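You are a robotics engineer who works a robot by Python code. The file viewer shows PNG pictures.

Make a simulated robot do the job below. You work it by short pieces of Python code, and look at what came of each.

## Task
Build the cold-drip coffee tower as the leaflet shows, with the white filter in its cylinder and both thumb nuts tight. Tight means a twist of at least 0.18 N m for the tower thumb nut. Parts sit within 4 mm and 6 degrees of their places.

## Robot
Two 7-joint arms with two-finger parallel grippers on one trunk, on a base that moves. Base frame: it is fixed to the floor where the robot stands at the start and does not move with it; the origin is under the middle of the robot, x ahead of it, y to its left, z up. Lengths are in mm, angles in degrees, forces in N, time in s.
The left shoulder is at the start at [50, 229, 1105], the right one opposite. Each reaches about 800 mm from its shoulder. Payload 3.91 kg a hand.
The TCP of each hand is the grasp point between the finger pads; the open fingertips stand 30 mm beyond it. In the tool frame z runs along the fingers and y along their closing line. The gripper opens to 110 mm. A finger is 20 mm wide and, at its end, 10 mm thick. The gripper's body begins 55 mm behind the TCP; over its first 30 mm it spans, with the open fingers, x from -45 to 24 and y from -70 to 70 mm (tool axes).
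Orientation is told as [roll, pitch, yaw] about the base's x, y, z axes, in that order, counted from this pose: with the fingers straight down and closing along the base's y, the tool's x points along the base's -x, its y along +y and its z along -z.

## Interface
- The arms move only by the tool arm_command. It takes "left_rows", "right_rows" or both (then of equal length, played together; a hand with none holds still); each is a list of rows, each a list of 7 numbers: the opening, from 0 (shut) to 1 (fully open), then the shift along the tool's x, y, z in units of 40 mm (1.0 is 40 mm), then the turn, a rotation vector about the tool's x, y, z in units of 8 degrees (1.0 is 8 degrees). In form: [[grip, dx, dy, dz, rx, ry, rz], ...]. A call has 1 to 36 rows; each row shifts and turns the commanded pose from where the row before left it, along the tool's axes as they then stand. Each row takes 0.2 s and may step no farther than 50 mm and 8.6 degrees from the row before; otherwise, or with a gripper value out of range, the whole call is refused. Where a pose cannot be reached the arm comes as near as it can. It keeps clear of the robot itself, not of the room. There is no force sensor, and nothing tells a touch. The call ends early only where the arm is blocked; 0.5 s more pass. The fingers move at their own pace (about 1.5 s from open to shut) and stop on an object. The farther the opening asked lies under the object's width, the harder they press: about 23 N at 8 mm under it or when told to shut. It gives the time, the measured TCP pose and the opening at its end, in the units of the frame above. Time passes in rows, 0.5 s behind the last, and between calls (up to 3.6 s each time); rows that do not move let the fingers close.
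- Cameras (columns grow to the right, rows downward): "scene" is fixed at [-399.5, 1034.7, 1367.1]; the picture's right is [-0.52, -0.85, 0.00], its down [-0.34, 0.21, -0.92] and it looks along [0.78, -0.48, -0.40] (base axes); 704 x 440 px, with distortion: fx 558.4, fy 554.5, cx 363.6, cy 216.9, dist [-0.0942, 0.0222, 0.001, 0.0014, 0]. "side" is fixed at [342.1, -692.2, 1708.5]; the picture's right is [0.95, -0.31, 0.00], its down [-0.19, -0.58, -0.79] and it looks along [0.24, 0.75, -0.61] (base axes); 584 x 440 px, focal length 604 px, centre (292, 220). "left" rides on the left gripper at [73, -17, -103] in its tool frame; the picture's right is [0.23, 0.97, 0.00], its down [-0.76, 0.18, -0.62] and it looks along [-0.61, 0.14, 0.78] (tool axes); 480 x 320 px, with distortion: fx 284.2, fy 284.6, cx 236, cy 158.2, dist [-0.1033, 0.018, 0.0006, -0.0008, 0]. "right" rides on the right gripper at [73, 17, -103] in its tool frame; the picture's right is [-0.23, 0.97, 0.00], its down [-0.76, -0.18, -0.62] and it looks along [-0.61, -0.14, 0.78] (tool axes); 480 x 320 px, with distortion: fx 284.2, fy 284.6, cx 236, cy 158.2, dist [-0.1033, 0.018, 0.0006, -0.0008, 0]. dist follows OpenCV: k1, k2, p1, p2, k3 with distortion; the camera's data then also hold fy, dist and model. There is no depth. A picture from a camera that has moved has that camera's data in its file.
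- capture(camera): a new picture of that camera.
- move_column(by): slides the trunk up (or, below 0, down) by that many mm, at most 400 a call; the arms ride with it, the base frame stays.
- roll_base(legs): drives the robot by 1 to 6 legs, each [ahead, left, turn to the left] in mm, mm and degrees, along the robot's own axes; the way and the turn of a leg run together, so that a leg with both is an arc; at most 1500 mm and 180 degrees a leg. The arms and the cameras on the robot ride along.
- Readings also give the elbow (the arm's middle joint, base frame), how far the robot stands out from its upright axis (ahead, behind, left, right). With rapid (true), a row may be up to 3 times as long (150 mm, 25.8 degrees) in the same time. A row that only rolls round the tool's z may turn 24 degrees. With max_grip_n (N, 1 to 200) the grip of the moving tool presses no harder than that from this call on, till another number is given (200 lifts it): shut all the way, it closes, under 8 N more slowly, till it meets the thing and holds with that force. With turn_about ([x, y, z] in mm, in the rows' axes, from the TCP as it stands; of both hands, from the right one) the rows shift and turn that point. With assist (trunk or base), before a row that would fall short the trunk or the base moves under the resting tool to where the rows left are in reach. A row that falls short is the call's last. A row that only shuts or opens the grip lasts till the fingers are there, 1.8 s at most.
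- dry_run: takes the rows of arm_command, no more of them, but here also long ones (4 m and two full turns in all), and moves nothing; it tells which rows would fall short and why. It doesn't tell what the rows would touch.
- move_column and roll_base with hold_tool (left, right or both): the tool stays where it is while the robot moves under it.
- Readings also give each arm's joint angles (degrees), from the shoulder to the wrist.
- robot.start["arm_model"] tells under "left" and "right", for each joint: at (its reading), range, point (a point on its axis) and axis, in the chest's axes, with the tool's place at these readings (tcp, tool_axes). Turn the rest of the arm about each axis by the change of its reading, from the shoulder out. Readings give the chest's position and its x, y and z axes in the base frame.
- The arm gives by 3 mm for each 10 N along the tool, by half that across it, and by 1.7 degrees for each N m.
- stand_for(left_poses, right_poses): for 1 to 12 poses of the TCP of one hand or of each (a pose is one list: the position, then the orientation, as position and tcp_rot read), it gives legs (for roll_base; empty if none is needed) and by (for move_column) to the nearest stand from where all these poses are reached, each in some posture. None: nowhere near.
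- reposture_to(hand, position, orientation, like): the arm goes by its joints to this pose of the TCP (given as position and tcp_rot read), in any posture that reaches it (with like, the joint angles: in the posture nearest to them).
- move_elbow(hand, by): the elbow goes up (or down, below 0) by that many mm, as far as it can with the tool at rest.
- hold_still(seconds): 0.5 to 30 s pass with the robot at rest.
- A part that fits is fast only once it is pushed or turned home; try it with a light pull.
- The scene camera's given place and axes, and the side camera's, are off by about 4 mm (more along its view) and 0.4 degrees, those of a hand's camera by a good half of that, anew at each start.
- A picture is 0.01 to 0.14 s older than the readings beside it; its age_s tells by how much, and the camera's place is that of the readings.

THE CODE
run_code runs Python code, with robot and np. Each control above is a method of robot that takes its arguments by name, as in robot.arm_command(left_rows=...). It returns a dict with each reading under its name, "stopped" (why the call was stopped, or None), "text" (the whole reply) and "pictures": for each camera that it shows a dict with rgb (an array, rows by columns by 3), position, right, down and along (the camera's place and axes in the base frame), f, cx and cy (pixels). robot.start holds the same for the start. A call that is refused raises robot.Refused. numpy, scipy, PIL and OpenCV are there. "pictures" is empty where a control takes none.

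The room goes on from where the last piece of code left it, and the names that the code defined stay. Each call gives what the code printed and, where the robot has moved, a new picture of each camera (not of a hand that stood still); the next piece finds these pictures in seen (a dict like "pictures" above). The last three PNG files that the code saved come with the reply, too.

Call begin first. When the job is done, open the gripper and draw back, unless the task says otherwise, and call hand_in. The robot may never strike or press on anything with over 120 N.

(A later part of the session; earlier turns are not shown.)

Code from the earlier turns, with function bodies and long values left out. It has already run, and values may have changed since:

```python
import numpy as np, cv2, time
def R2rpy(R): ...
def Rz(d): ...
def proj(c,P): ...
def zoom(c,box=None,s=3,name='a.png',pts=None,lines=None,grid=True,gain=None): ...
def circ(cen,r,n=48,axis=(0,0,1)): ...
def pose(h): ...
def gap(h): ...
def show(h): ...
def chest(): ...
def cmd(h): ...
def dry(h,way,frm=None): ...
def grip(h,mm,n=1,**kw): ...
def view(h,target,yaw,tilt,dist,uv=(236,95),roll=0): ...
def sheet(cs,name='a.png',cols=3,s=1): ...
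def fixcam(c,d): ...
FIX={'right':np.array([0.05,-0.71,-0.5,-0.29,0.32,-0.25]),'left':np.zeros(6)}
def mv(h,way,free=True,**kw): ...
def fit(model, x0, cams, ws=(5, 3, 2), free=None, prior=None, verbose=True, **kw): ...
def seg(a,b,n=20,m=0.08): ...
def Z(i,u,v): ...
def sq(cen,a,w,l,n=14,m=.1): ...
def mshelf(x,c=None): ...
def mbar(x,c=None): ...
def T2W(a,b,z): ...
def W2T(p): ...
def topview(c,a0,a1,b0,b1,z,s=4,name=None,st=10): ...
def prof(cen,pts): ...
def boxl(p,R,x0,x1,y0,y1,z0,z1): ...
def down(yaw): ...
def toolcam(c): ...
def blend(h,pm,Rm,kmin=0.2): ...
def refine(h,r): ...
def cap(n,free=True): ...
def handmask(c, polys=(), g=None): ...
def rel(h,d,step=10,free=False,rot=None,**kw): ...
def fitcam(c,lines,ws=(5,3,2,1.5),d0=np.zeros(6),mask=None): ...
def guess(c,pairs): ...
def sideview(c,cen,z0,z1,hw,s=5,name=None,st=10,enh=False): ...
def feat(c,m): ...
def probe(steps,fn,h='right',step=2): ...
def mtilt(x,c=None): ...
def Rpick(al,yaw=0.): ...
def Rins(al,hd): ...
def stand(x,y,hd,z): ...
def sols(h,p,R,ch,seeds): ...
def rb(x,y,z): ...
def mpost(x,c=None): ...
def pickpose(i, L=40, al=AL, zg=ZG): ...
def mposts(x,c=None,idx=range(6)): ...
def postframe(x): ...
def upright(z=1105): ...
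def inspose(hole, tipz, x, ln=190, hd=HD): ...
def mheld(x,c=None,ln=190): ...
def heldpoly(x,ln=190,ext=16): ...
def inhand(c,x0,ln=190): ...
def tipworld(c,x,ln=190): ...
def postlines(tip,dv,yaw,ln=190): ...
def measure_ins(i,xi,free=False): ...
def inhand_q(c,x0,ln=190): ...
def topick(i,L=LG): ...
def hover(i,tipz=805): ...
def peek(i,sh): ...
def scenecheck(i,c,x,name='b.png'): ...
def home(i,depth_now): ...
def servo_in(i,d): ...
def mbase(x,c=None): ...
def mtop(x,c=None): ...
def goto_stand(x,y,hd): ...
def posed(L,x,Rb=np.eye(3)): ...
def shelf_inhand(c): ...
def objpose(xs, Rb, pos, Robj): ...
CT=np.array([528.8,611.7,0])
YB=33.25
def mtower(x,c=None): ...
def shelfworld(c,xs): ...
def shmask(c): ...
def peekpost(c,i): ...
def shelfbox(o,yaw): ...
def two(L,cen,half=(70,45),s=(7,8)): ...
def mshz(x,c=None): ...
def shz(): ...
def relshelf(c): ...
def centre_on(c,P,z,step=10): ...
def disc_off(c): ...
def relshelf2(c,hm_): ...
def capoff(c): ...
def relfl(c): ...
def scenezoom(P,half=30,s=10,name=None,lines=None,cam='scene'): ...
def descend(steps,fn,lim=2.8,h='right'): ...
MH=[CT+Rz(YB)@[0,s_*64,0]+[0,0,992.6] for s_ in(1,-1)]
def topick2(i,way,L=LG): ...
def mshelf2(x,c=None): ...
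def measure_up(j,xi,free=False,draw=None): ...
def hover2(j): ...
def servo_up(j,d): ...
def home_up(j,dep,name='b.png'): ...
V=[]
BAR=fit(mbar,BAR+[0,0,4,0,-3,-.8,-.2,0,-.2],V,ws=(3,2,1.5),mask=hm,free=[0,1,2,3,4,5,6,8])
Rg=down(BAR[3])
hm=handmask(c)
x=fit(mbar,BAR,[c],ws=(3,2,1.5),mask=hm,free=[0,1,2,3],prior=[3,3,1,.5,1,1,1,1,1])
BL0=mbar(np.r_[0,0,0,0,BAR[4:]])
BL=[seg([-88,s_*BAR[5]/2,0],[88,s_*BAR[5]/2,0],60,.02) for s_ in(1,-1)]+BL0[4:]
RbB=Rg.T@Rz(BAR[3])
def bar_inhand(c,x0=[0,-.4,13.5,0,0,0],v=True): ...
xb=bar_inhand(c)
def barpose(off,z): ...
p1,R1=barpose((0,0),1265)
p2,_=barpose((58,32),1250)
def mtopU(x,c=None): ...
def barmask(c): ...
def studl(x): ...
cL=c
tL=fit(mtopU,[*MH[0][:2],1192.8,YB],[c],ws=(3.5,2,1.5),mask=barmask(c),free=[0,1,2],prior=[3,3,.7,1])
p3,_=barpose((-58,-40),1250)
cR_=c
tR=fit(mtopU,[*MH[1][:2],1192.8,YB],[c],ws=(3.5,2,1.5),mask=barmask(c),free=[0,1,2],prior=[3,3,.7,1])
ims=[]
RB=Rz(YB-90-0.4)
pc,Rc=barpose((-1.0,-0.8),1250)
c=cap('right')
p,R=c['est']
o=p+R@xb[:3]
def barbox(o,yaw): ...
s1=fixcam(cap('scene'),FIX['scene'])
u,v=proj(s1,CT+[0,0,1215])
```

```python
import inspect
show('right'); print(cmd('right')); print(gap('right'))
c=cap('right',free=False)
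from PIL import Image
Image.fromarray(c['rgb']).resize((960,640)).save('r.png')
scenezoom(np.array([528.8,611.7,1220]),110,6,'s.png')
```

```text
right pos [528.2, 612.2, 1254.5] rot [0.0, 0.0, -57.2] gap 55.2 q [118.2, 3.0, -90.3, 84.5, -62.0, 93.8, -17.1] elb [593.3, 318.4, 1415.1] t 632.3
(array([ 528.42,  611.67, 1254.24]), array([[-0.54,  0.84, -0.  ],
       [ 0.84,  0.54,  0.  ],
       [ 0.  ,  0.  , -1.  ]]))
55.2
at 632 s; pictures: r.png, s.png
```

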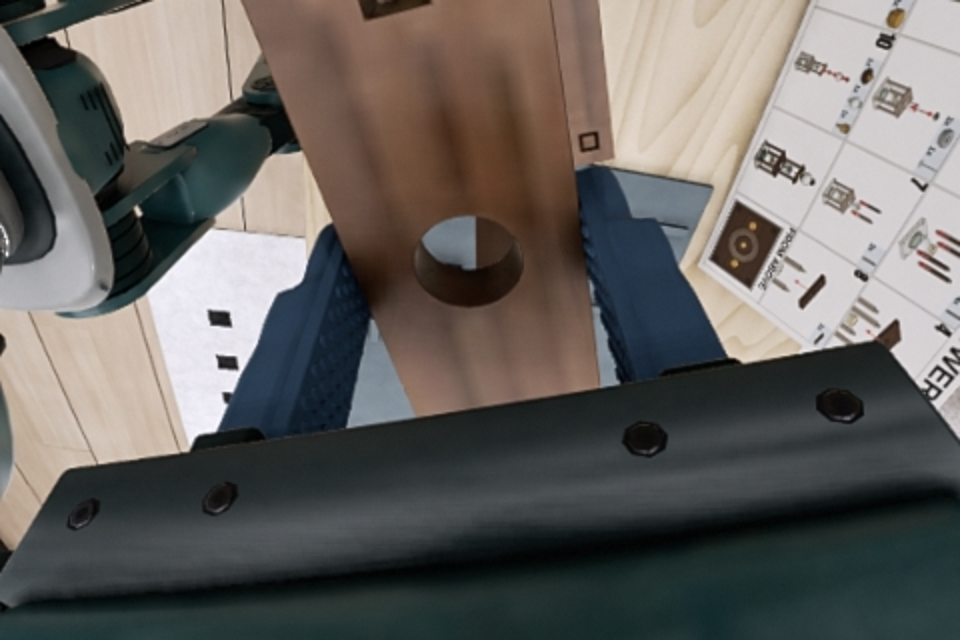

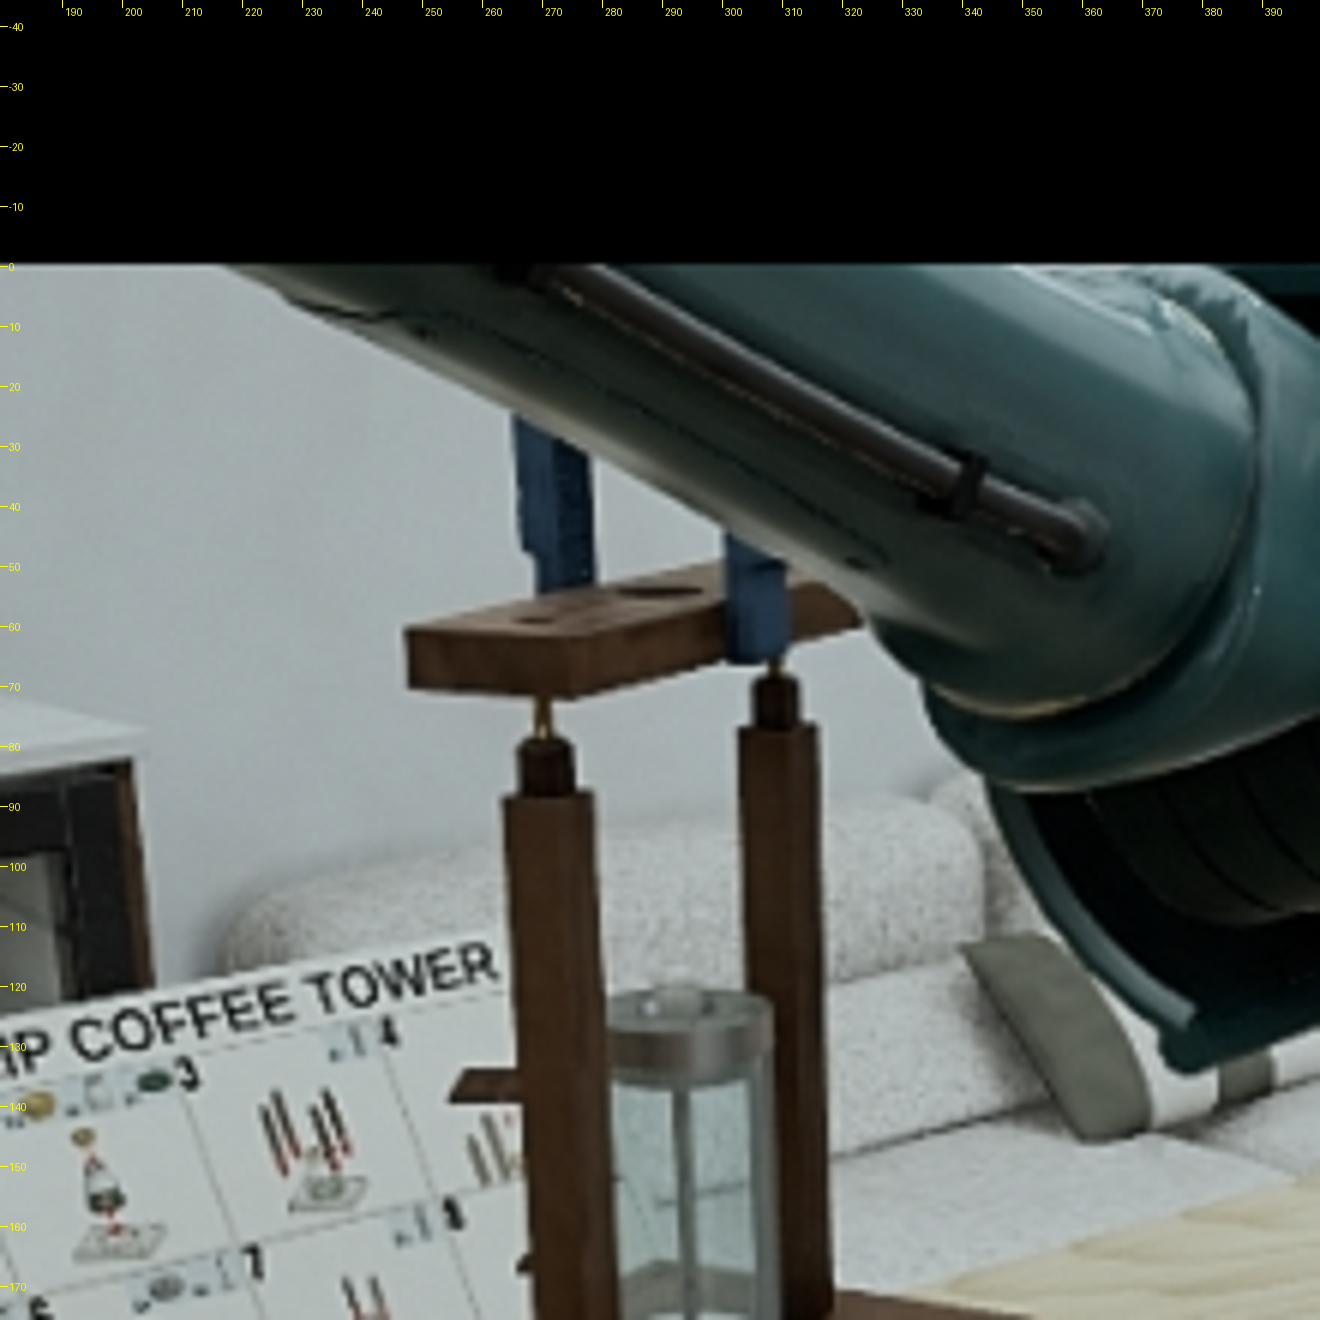

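```python
def lag(h='right'):
    p,R=pose(h); pc,Rc=cmd(h)
    from scipy.spatial.transform import Rotation as Ro
    return np.round(p-pc,1), np.round(np.degrees(Ro.from_matrix(R@Rc.T).as_rotvec()),2)
for dz in (4,4,4,3):
    rel('right',[0,0,-dz],step=4,quiet=True)
    print(np.round(cmd('right')[0],1),lag())
    if lag()[0][2]>2.8: break
c=cap('right',free=False)
Image.fromarray(c['rgb']).resize((960,640)).save('r.png')
scenezoom(np.array([528.8,611.7,1210]),50,10,'s.png')
```

```text
[ 528.4  611.7 1250.2] (array([ 1.2,  1.4, -1.6]), array([ 0.03, -0.09, -0.01]))
[ 528.4  611.7 1246.2] (array([ 0.4, -0.4, -1.9]), array([ 0.03, -0.09, -0.01]))
[ 528.4  611.7 1242.2] (array([ 0.7,  0.8, -2.8]), array([ 0.03, -0.09, -0.11]))
[ 528.4  611.7 1239.2] (array([ 0.2, -0.4, -1. ]), array([-0.02, -0.  , -0.11]))
at 635 s; pictures: scene, right, side, r.png, s.png
```

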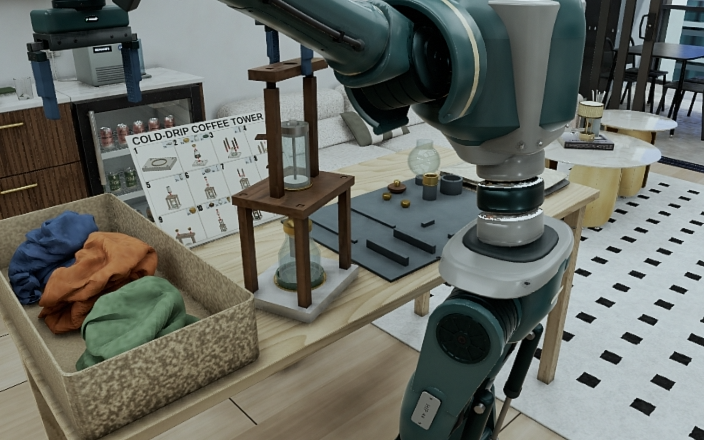

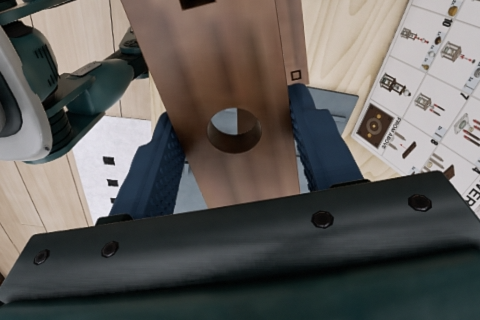

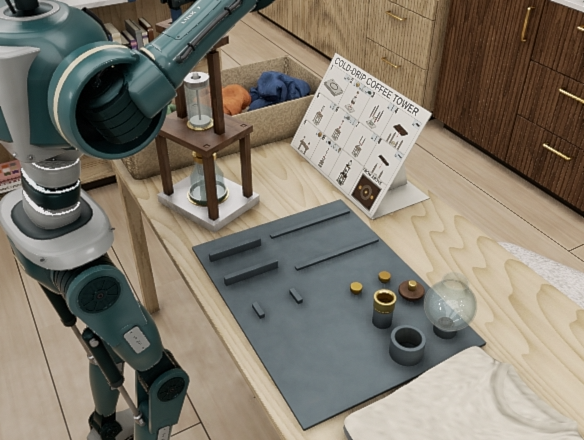

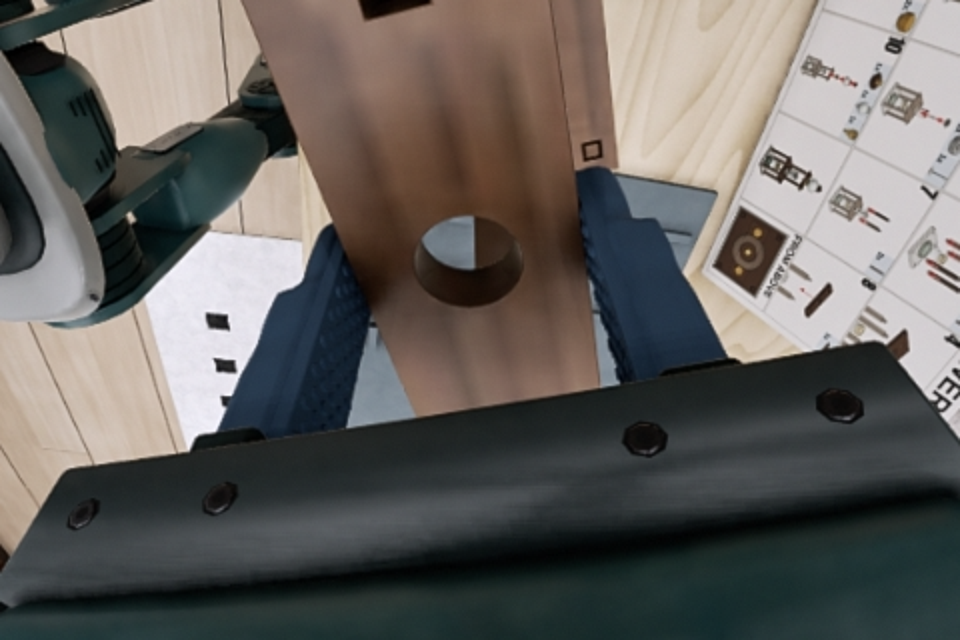

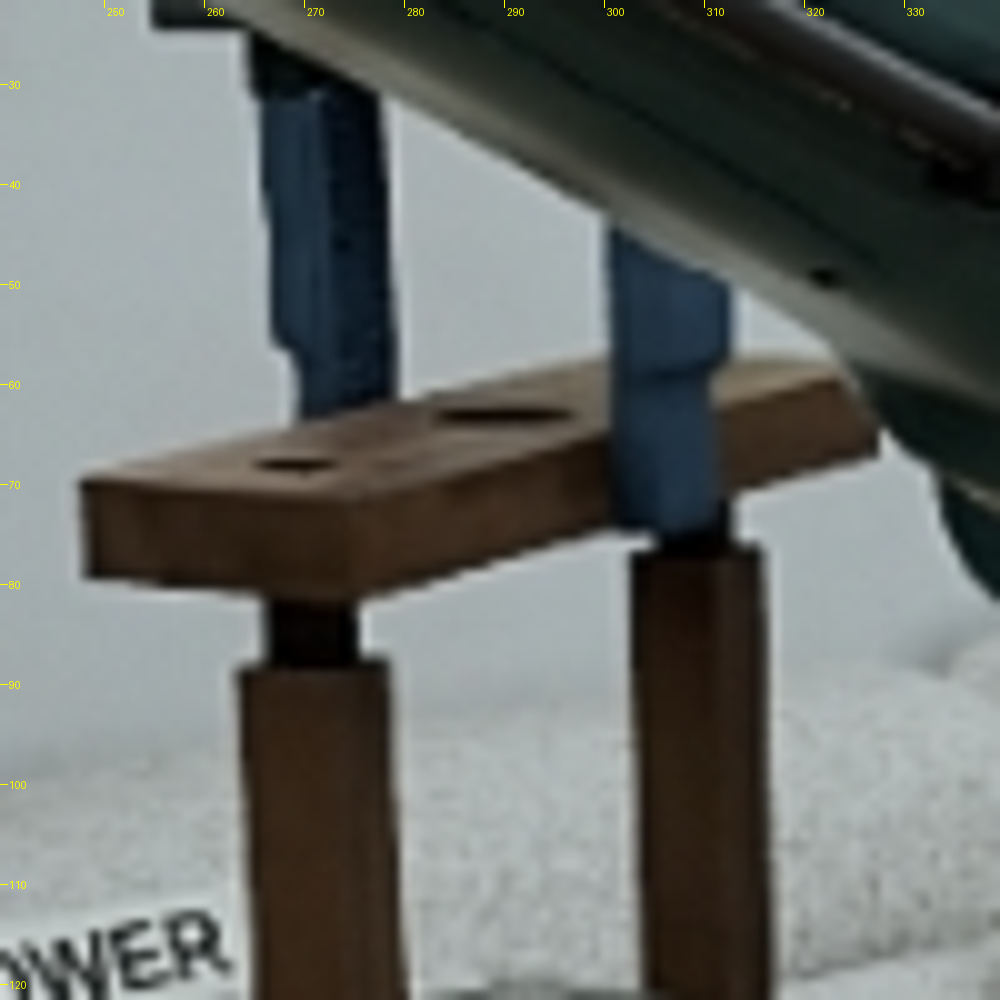

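```python
for dz in (2,2,2,2,2):
    rel('right',[0,0,-dz],step=4,quiet=True)
    l=lag()
    print(np.round(cmd('right')[0],1),l)
    if l[0][2]>2.8: break
c=cap('right',free=False)
print(bar_inhand(c,v=False))
Image.fromarray(c['rgb']).resize((960,640)).save('r.png')
scenezoom(np.array([528.8,611.7,1210]),50,10,'s.png')
```

```text
[ 528.4  611.7 1237.2] (array([ 1.1, -0.8, -1.7]), array([-0.02, -0.  , -0.01]))
[ 528.4  611.7 1235.2] (array([ 0.6, -0.2,  0.6]), array([-0.02, -0.  , -0.11]))
[ 528.4  611.7 1233.2] (array([-0.2,  0.9, -1.3]), array([-0.02, -0.  , -0.01]))
[ 528.4  611.7 1231.2] (array([-0.1,  1. , -0.4]), array([ 0.03, -0.09, -0.01]))
[ 528.4  611.7 1229.2] (array([ 0.6, -0.2, -1.5]), array([ 0.03, -0.09, -0.01]))
[-0.97 -0.56 13.13 -0.01 -0.08 -0.03]
at 637 s; pictures: scene, right, side, r.png, s.png
```

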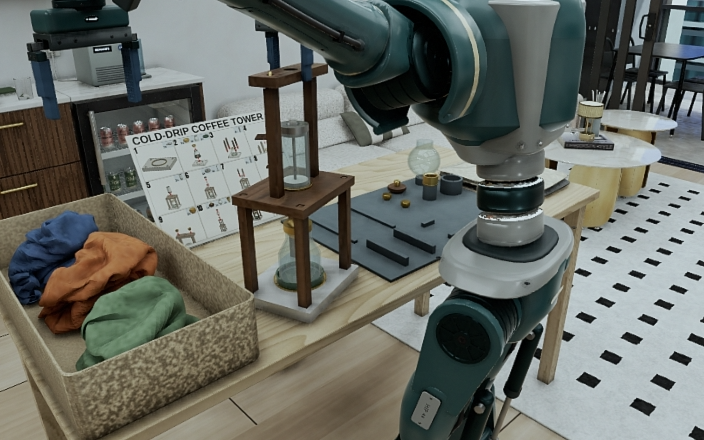

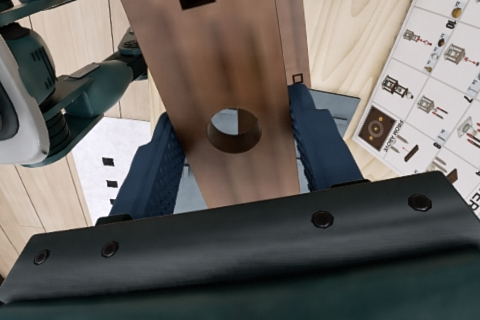

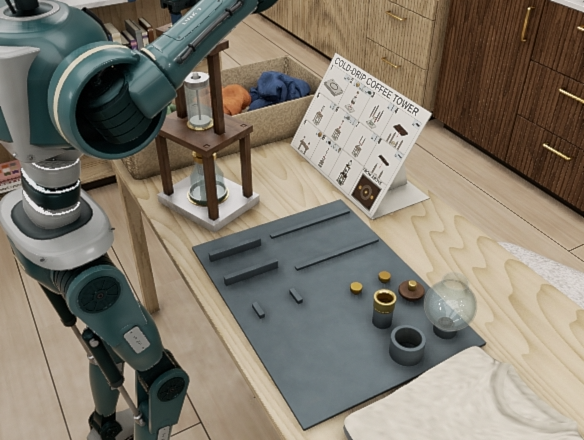

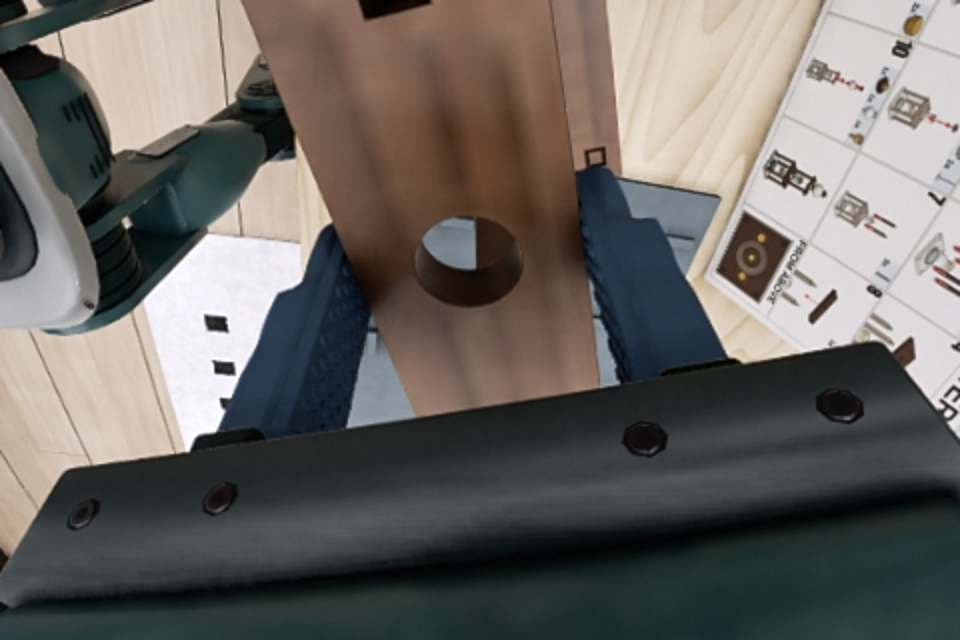

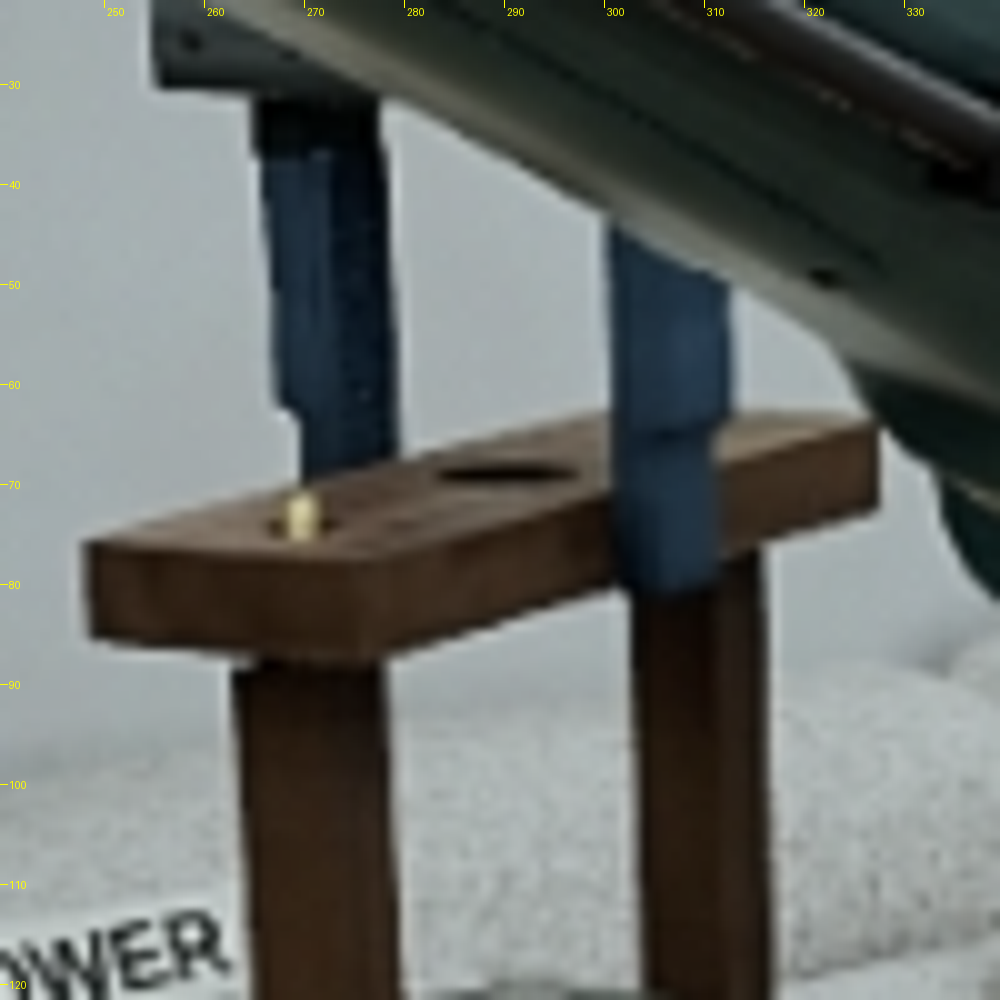

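```python
for dz in (2,2,2,2,1.5,1.5):
    rel('right',[0,0,-dz],step=4,quiet=True)
    l=lag()
    c=cap('right',free=False)
    print(np.round(cmd('right')[0],1),l, np.round(bar_inhand(c,v=False),2))
    if l[0][2]>2.8: break
Image.fromarray(c['rgb']).resize((960,640)).save('r.png')
scenezoom(np.array([528.8,611.7,1210]),50,10,'s.png')
```

```text
[ 528.4  611.7 1227.2] (array([ 0.7,  1.7, -1.2]), array([ 0.03, -0.09, -0.01])) [-0.92 -0.56 13.08 -0.01 -0.11 -0.03]
[ 528.4  611.7 1225.2] (array([ 1. ,  1.1, -0.2]), array([ 0.03, -0.09, -0.01])) [-0.87 -0.54 13.01 -0.01 -0.18 -0.06]
[ 528.4  611.7 1223.2] (array([0.1, 0.6, 0.6]), array([0.2 , 0.02, 0.09])) [-0.92 -0.56 13.07 -0.01 -0.09 -0.04]
[ 528.4  611.7 1221.2] (array([-0. ,  0.6,  2.6]), array([0.2 , 0.02, 0.09])) [-0.91 -0.56 13.06 -0.01 -0.07 -0.05]
[ 528.4  611.7 1219.7] (array([-0.4,  0.4,  4.1]), array([ 0.17, -0.12,  0.09])) [-0.88 -0.56 13.02 -0.01 -0.08 -0.06]
at 640 s; pictures: scene, right, side, r.png, s.png
```

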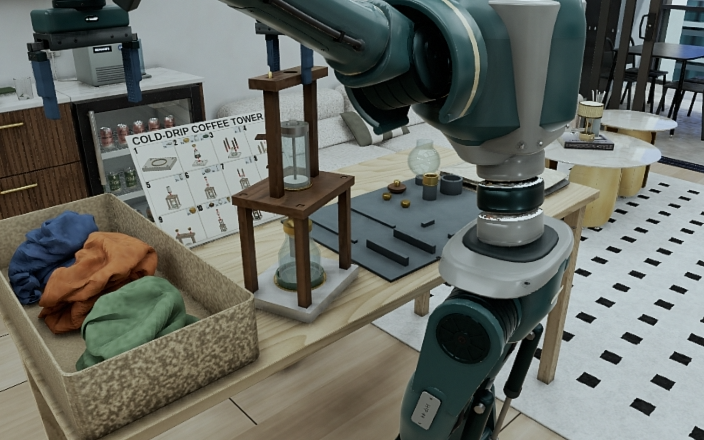

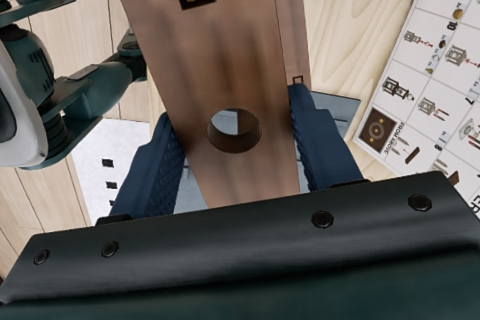

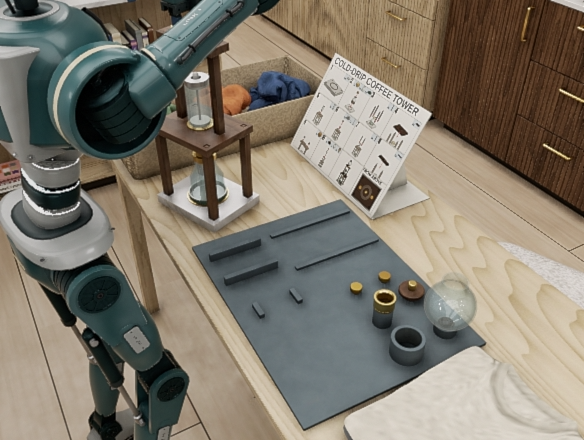

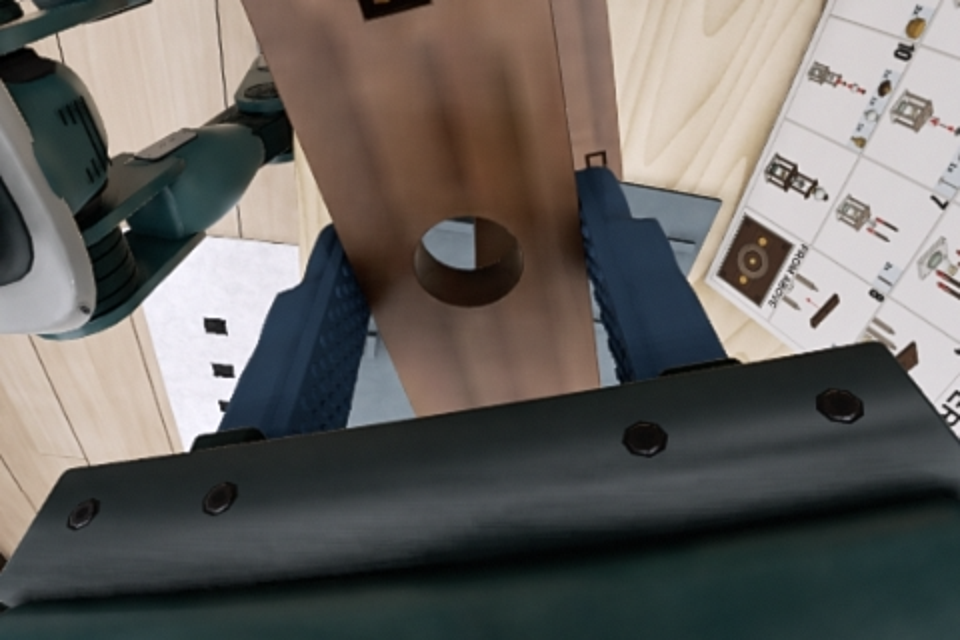

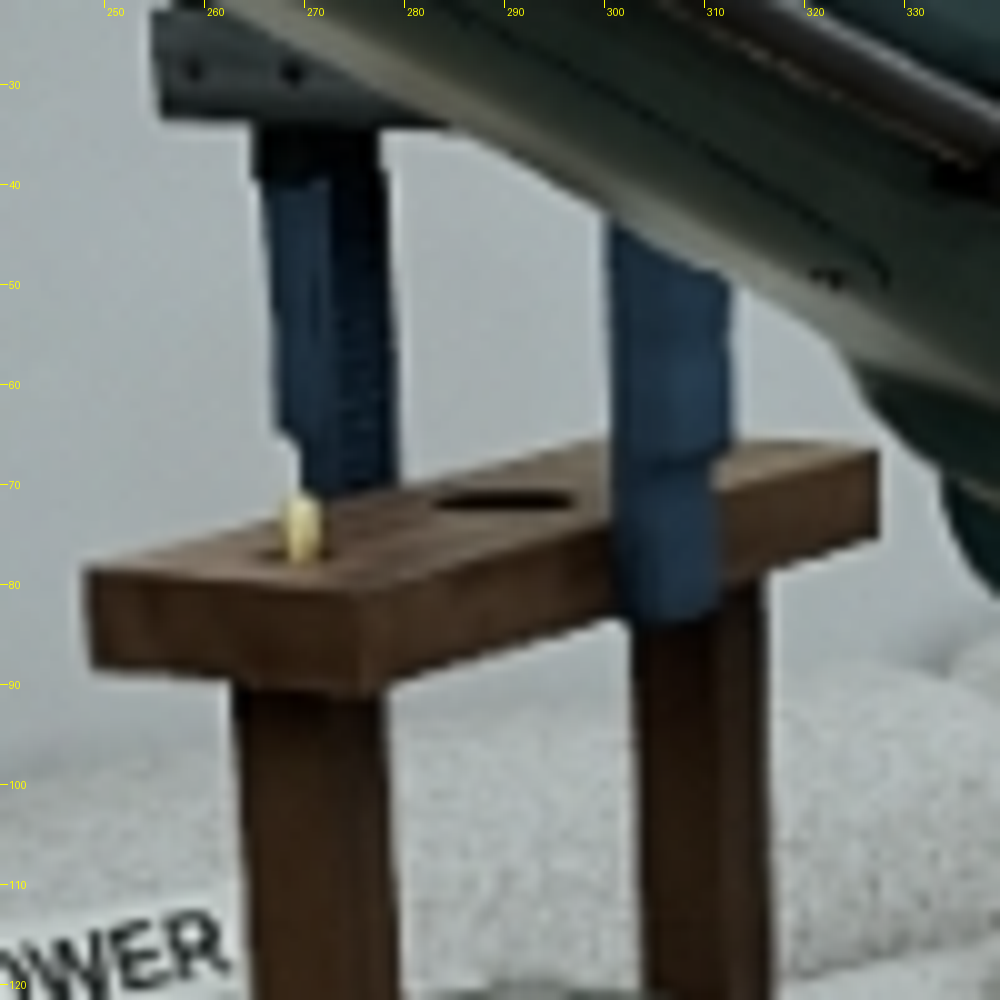

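```python
s_a=fixcam(cap('scene'),FIX['scene'])
for dz in (1.5,1.5):
    rel('right',[0,0,-dz],step=4,quiet=True)
    l=lag()
    c=cap('right',free=False)
    print(np.round(cmd('right')[0],1),l, np.round(bar_inhand(c,v=False),2))
s_b=fixcam(cap('scene'),FIX['scene'])
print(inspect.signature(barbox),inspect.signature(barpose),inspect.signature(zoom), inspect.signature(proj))
for z in (1192.8,1208,1208.8,1210.8,1221): print(z,proj(s_b,np.array([[MH[0][0],MH[0][1],z],[MH[1][0],MH[1][1],z],[CT[0],CT[1],z]])).round(2).tolist())
a=zoom(s_a,(240,55,335,100),12,None); b=zoom(s_b,(240,55,335,100),12,None)
sheet([a,b],'s.png',1)
```

```text
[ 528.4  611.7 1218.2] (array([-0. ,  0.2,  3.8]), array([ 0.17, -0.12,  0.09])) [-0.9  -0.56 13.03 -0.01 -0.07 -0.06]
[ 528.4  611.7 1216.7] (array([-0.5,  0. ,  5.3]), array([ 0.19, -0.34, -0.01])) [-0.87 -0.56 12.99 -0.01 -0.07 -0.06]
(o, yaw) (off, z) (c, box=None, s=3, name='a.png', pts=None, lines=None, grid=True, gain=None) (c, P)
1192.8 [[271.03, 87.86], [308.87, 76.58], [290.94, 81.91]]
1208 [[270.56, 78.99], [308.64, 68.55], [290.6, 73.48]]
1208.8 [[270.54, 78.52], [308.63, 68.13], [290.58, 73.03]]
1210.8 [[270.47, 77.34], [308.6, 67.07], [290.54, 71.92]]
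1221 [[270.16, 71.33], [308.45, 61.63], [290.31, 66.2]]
at 641 s; pictures: scene, side, s.png
```

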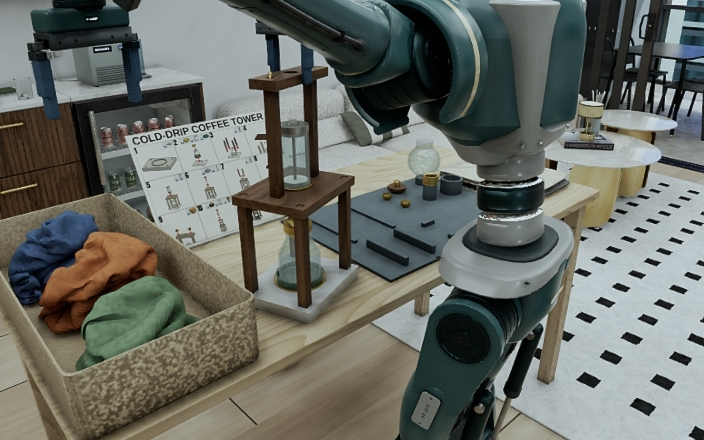

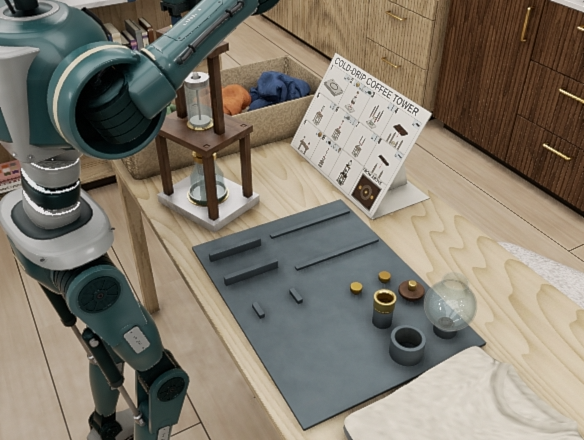

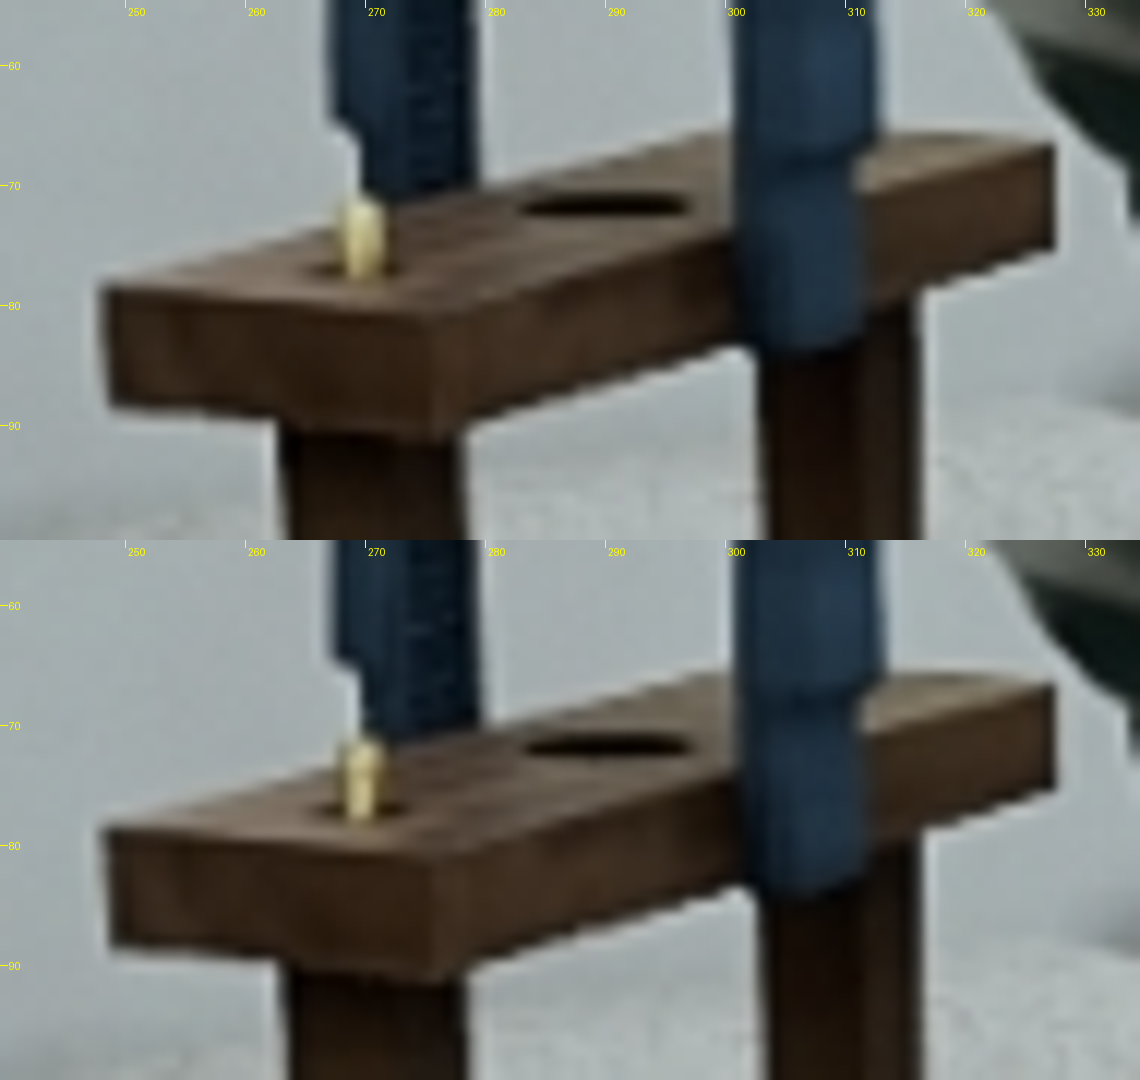

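```python
rel('right',[0,0,7],step=4,quiet=True); print(lag())
grip('right',76)
rel('right',[0,0,45],step=15,free=True,quiet=True)
cA=cap('right')
rel('right',[0,0,45],step=20,free=True,quiet=True)
cB=cap('right')
show('right')
sheet([zoom(cA,None,2,None),zoom(cB,None,2,None)],'r.png',1)
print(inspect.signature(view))
```

```text
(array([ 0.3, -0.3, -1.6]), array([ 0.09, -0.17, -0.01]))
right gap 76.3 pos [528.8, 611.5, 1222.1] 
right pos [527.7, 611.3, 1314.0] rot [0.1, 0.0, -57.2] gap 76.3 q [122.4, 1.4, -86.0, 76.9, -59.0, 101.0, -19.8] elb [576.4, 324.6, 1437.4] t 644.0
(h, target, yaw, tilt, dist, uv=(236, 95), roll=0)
at 644 s; pictures: scene, right, side, r.png
```

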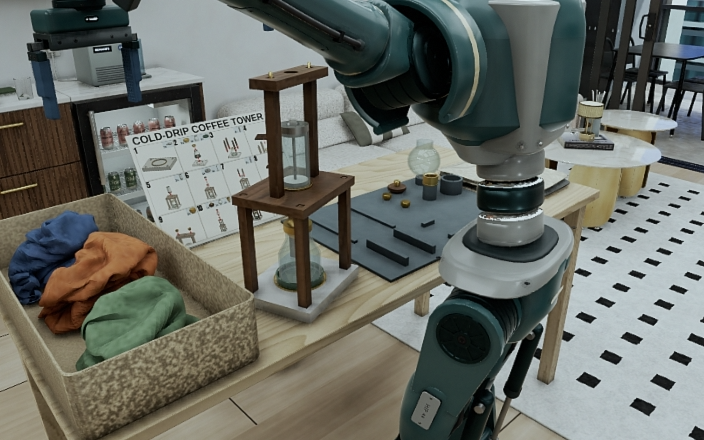

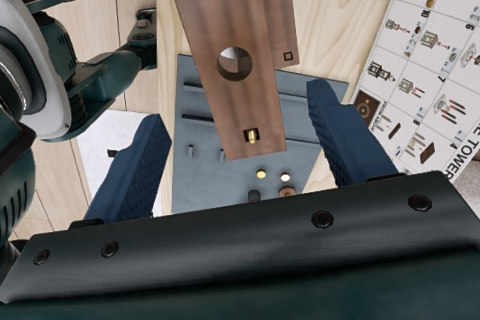

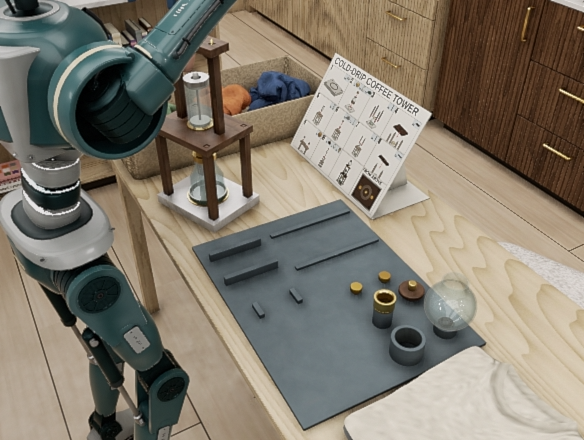

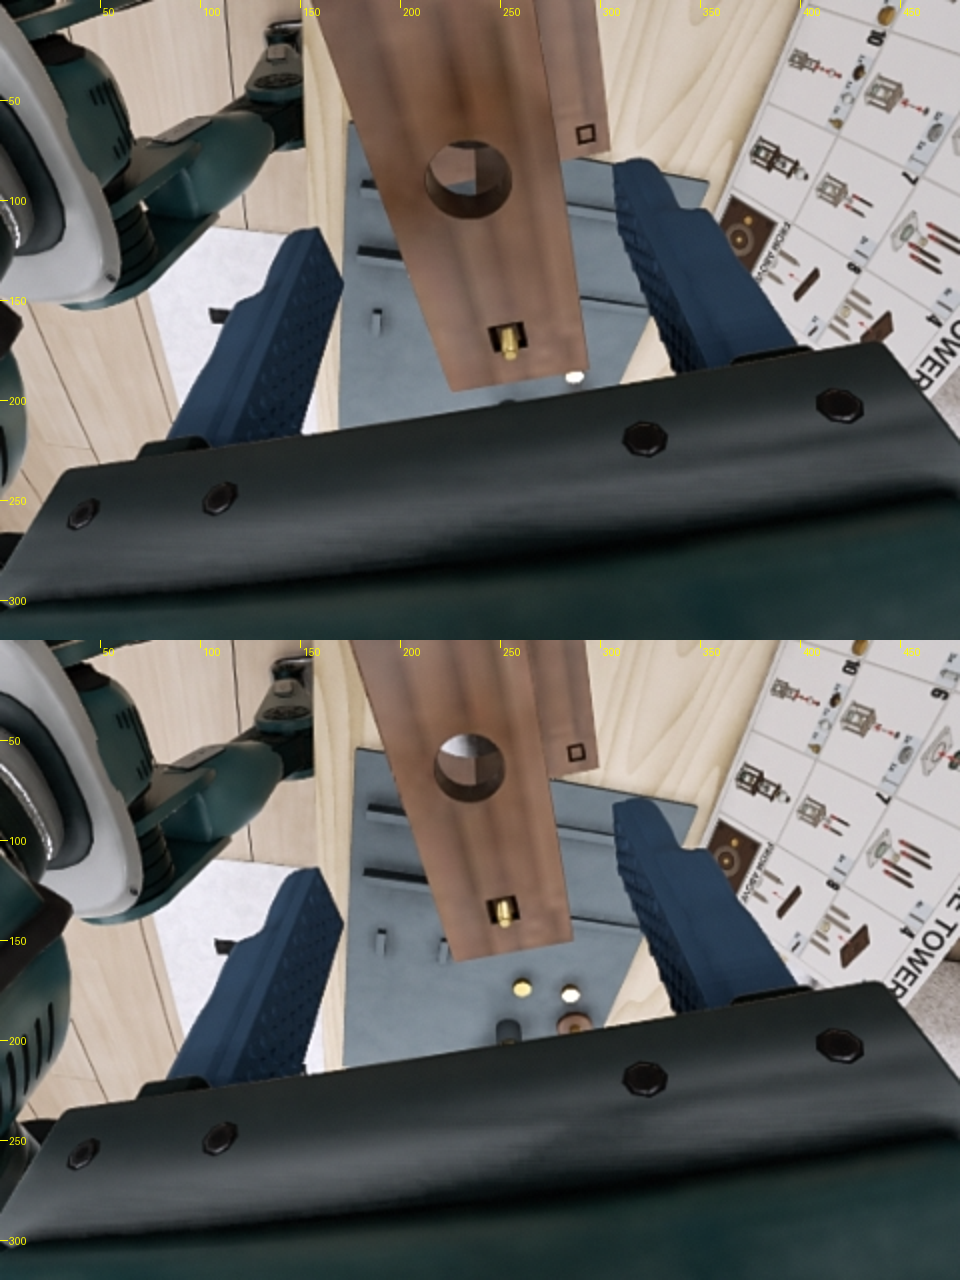

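```python
show('left'); print(chest())
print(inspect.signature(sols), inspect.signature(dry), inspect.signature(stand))
for yaw in (-60,-80):
  for tilt in (0,30,60,90):
    p,R=view('left',np.array([528.8,611.7,1210]),yaw,tilt,280)
    cam=p+R@np.array([73,-17,-103]); al=R@np.array([-0.61,0.14,0.78])
    print(yaw,tilt,p.round(),'cam',cam.round(),'along',al.round(2),'z',R[:,2].round(2),'x',R[:,0].round(2))
am=robot.start['arm_model']['left']
print({k:(v if k not in('joints',) else None) for k,v in am.items()} if isinstance(am,dict) else am)
```

```text
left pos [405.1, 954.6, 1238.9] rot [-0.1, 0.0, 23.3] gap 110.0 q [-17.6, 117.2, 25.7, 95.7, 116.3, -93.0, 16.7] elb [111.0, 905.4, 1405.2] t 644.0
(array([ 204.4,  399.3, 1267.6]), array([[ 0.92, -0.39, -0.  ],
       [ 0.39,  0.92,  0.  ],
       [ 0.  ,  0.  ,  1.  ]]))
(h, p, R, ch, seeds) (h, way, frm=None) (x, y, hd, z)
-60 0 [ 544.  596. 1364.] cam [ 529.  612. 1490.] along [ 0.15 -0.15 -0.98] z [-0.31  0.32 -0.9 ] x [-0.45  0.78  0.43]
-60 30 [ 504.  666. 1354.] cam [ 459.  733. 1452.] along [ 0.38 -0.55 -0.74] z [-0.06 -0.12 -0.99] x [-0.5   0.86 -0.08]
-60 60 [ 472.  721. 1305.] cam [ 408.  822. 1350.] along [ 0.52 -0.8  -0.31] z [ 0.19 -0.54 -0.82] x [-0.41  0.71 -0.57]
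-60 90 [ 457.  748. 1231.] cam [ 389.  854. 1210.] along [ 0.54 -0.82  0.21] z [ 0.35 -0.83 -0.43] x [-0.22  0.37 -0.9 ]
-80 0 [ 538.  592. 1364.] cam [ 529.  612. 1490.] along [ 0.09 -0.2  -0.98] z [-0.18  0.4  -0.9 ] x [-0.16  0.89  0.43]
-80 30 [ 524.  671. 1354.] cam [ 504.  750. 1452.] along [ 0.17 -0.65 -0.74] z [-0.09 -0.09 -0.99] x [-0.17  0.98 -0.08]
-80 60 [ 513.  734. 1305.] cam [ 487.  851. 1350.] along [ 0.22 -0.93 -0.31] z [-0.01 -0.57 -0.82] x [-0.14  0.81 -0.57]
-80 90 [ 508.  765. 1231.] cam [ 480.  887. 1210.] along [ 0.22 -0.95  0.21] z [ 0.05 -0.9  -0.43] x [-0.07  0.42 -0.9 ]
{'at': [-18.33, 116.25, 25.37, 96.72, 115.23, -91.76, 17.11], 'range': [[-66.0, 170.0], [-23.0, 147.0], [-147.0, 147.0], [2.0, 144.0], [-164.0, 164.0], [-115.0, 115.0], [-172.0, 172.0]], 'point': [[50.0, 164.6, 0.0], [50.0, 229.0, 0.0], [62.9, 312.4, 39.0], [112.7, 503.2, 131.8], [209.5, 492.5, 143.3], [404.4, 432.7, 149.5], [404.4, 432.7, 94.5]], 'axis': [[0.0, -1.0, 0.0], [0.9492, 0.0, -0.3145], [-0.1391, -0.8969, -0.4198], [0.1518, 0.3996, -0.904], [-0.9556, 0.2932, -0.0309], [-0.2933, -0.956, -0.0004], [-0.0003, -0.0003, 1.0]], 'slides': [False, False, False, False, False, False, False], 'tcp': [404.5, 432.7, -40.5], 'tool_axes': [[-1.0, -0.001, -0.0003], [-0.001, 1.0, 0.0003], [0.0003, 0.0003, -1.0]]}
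at 644 s; pictures: none, as the robot has not moved
```

```python
pL,RL=view('left',np.array([528.8,611.7,1205]),-78,90,320,uv=(236,85))
print(pL, RL.round(2))
p0,R0=cmd('left'); print(p0)
wayL=[(np.array([440,930,1260.]),down(-40)),(np.array([480,880,1250.]),RL),(pL,RL)]
r=dry('left',wayL); print(r if not isinstance(r,dict) else r.get('text'))
ch=chest()
print(sols('left',pL,RL,ch,[[-17.6, 117.2, 25.7, 95.7, 116.3, -93.0, 100]]))
```

```text
[ 494.75  804.09 1229.96] [[-0.08  0.99  0.09]
 [ 0.39  0.12 -0.91]
 [-0.92 -0.04 -0.4 ]]
[ 405.1  954.6 1238.9]
left hand would fall short: row 23 (row 23: joint 5, 6 at its end (1 is at the shoulder); short by 3.0 mm and 5.0 degrees; another posture of the arm reaches the last pose; with assist the robot looks for a place from which the rows are in reach)
[(np.float64(281.8), [-51, 145, 11, 67, 162, -113, 170], [286, 874, 1413])]
at 644 s; pictures: scene, side
```

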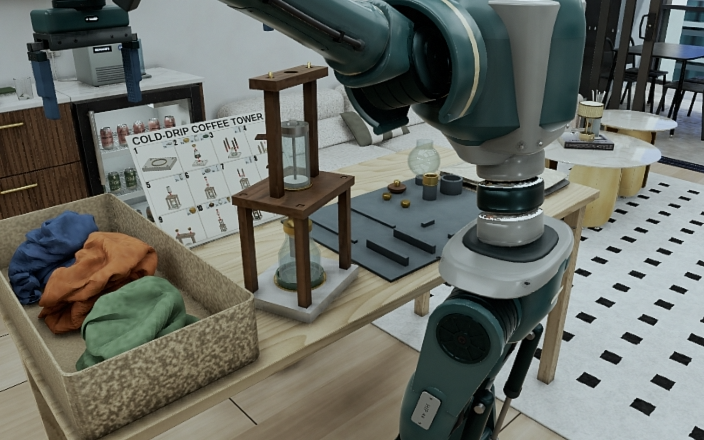

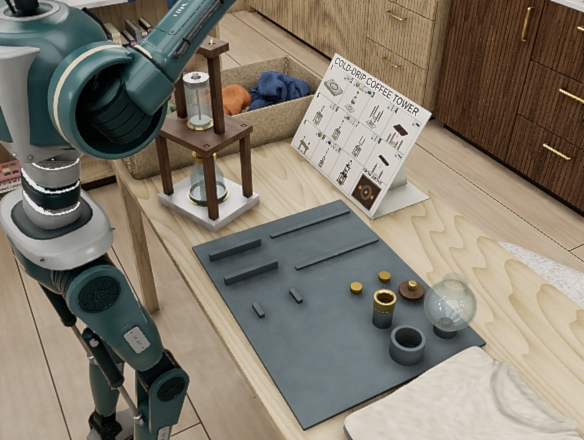

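```python
from scipy.spatial.transform import Rotation as Ro
for yaw in (-80,-90):
  for roll in (-90,-60,-30,30,60,90):
    p,R=view('left',np.array([528.8,611.7,1205]),yaw,90,310,uv=(236,110),roll=roll)
    cam=p+R@np.array([73,-17,-103])
    s=sols('left',p,R,ch,[[-17.6, 117.2, 25.7, 95.7, 116.3, -93.0, 100],[-17.6, 117.2, 25.7, 95.7, 116.3, -93.0, 17]])
    r=dry('left',[(p+[0,60,0],R),(p,R)])
    print(yaw,roll,p.round(),'cam',cam.round(),'z',R[:,2].round(2),'x',R[:,0].round(2),s[:1],str(r)[:110])
```

```text
-80 -90 [ 511.  795. 1201.] cam [ 475.  917. 1205.] z [-0.31 -0.94  0.12] x [-0.95  0.31  0.  ] [(np.float64(17.8), [57, 44, -47, 68, 162, -113, 11], [264, 899, 1153])] left hand would fall short: row 10, 11, 12, 13, 14, 15, 16 (row 10: joint 5, 6 at its end (1 is at the shoulde
-80 -60 [ 512.  795. 1209.] cam [ 475.  917. 1205.] z [-0.31 -0.94 -0.13] x [-0.83  0.34 -0.44] [(np.float64(8.5), [77, 49, -73, 68, 162, -113, -27], [267, 918, 1224])] left hand would fall short: row 12, 13, 14, 15, 16, 17 (row 12: joint 5, 6 at its end (1 is at the shoulder); 
-80 -30 [ 508.  794. 1216.] cam [ 475.  917. 1205.] z [-0.19 -0.92 -0.35] x [-0.52  0.39 -0.76] [(np.float64(44.0), [-64, 124, 60, 82, 162, -96, -66], [221, 925, 1341])] left hand would fall short: row 16, 17, 18 (row 16: joint 5, 6 at its end (1 is at the shoulder); short by 3.0
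-80 30 [ 493.  792. 1220.] cam [ 475.  917. 1205.] z [ 0.28 -0.84 -0.47] x [ 0.35  0.54 -0.76] [(np.float64(231.3), [-52, 110, 34, 92, 162, -77, 170], [141, 934, 1328])] every row is in reach
-80 60 [ 486.  791. 1216.] cam [ 475.  917. 1205.] z [ 0.49 -0.8  -0.34] x [ 0.67  0.6  -0.44] [(np.float64(145.7), [-64, 91, 53, 112, 162, -52, 170], [61, 924, 1266])] every row is in reach
-80 90 [ 482.  790. 1209.] cam [ 475.  917. 1205.] z [ 0.62 -0.78 -0.12] x [0.78 0.62 0.  ] [(np.float64(53.4), [2, 78, -7, 112, 162, -51, 170], [60, 916, 1203])] left hand would fall short: row 12, 13, 14, 15, 16, 17, 18, 19, 20, 21 (row 12: joint 5, 6 at its end (1 is at
-90 -90 [ 543.  795. 1201.] cam [ 529.  922. 1205.] z [-0.47 -0.87  0.12] x [-0.88  0.47 -0.  ] [(np.float64(52.3), [62, 40, -53, 64, 162, -113, 10], [291, 891, 1163])] left hand would fall short: row 10, 11, 12, 13, 14, 15, 16, 17 (row 10: joint 5, 6 at its end (1 is at the sho
-90 -60 [ 544.  795. 1209.] cam [ 529.  922. 1205.] z [-0.47 -0.87 -0.13] x [-0.76  0.47 -0.44] [(np.float64(42.2), [82, 44, -81, 63, 162, -113, -32], [296, 907, 1240])] left hand would fall short: row 12, 13, 14, 15, 16, 17, 18 (row 12: joint 5, 6 at its end (1 is at the shoulde
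-90 -30 [ 540.  795. 1216.] cam [ 529.  922. 1205.] z [-0.34 -0.87 -0.35] x [-0.44  0.47 -0.76] [(np.float64(318.6), [-56, 145, 11, 66, 162, -113, 170], [295, 878, 1396])] left hand would fall short: row 16, 17, 18, 19, 20 (row 16: joint 5, 6 at its end (1 is at the shoulder); shor
-90 30 [ 525.  795. 1220.] cam [ 529.  922. 1205.] z [ 0.13 -0.87 -0.47] x [ 0.44  0.47 -0.76] [(np.float64(211.3), [-64, 138, 40, 58, 162, -108, 170], [287, 898, 1359])] every row is in reach
-90 60 [ 518.  795. 1216.] cam [ 529.  922. 1205.] z [ 0.35 -0.87 -0.34] x [ 0.76  0.47 -0.44] [(np.float64(141.4), [-64, 107, 54, 96, 162, -68, 170], [137, 937, 1304])] every row is in reach
-90 90 [ 514.  795. 1209.] cam [ 529.  922. 1205.] z [ 0.47 -0.87 -0.12] x [ 0.88  0.47 -0.  ] [(np.float64(77.2), [-64, 98, 59, 107, 162, -55, 170], [94, 933, 1285])] left hand would fall short: row 12, 13, 14, 15, 16, 17, 18, 19, 20, 21, 22, 23, 24 (row 12: joint 2, 6 at its
at 644 s; pictures: scene, side
```

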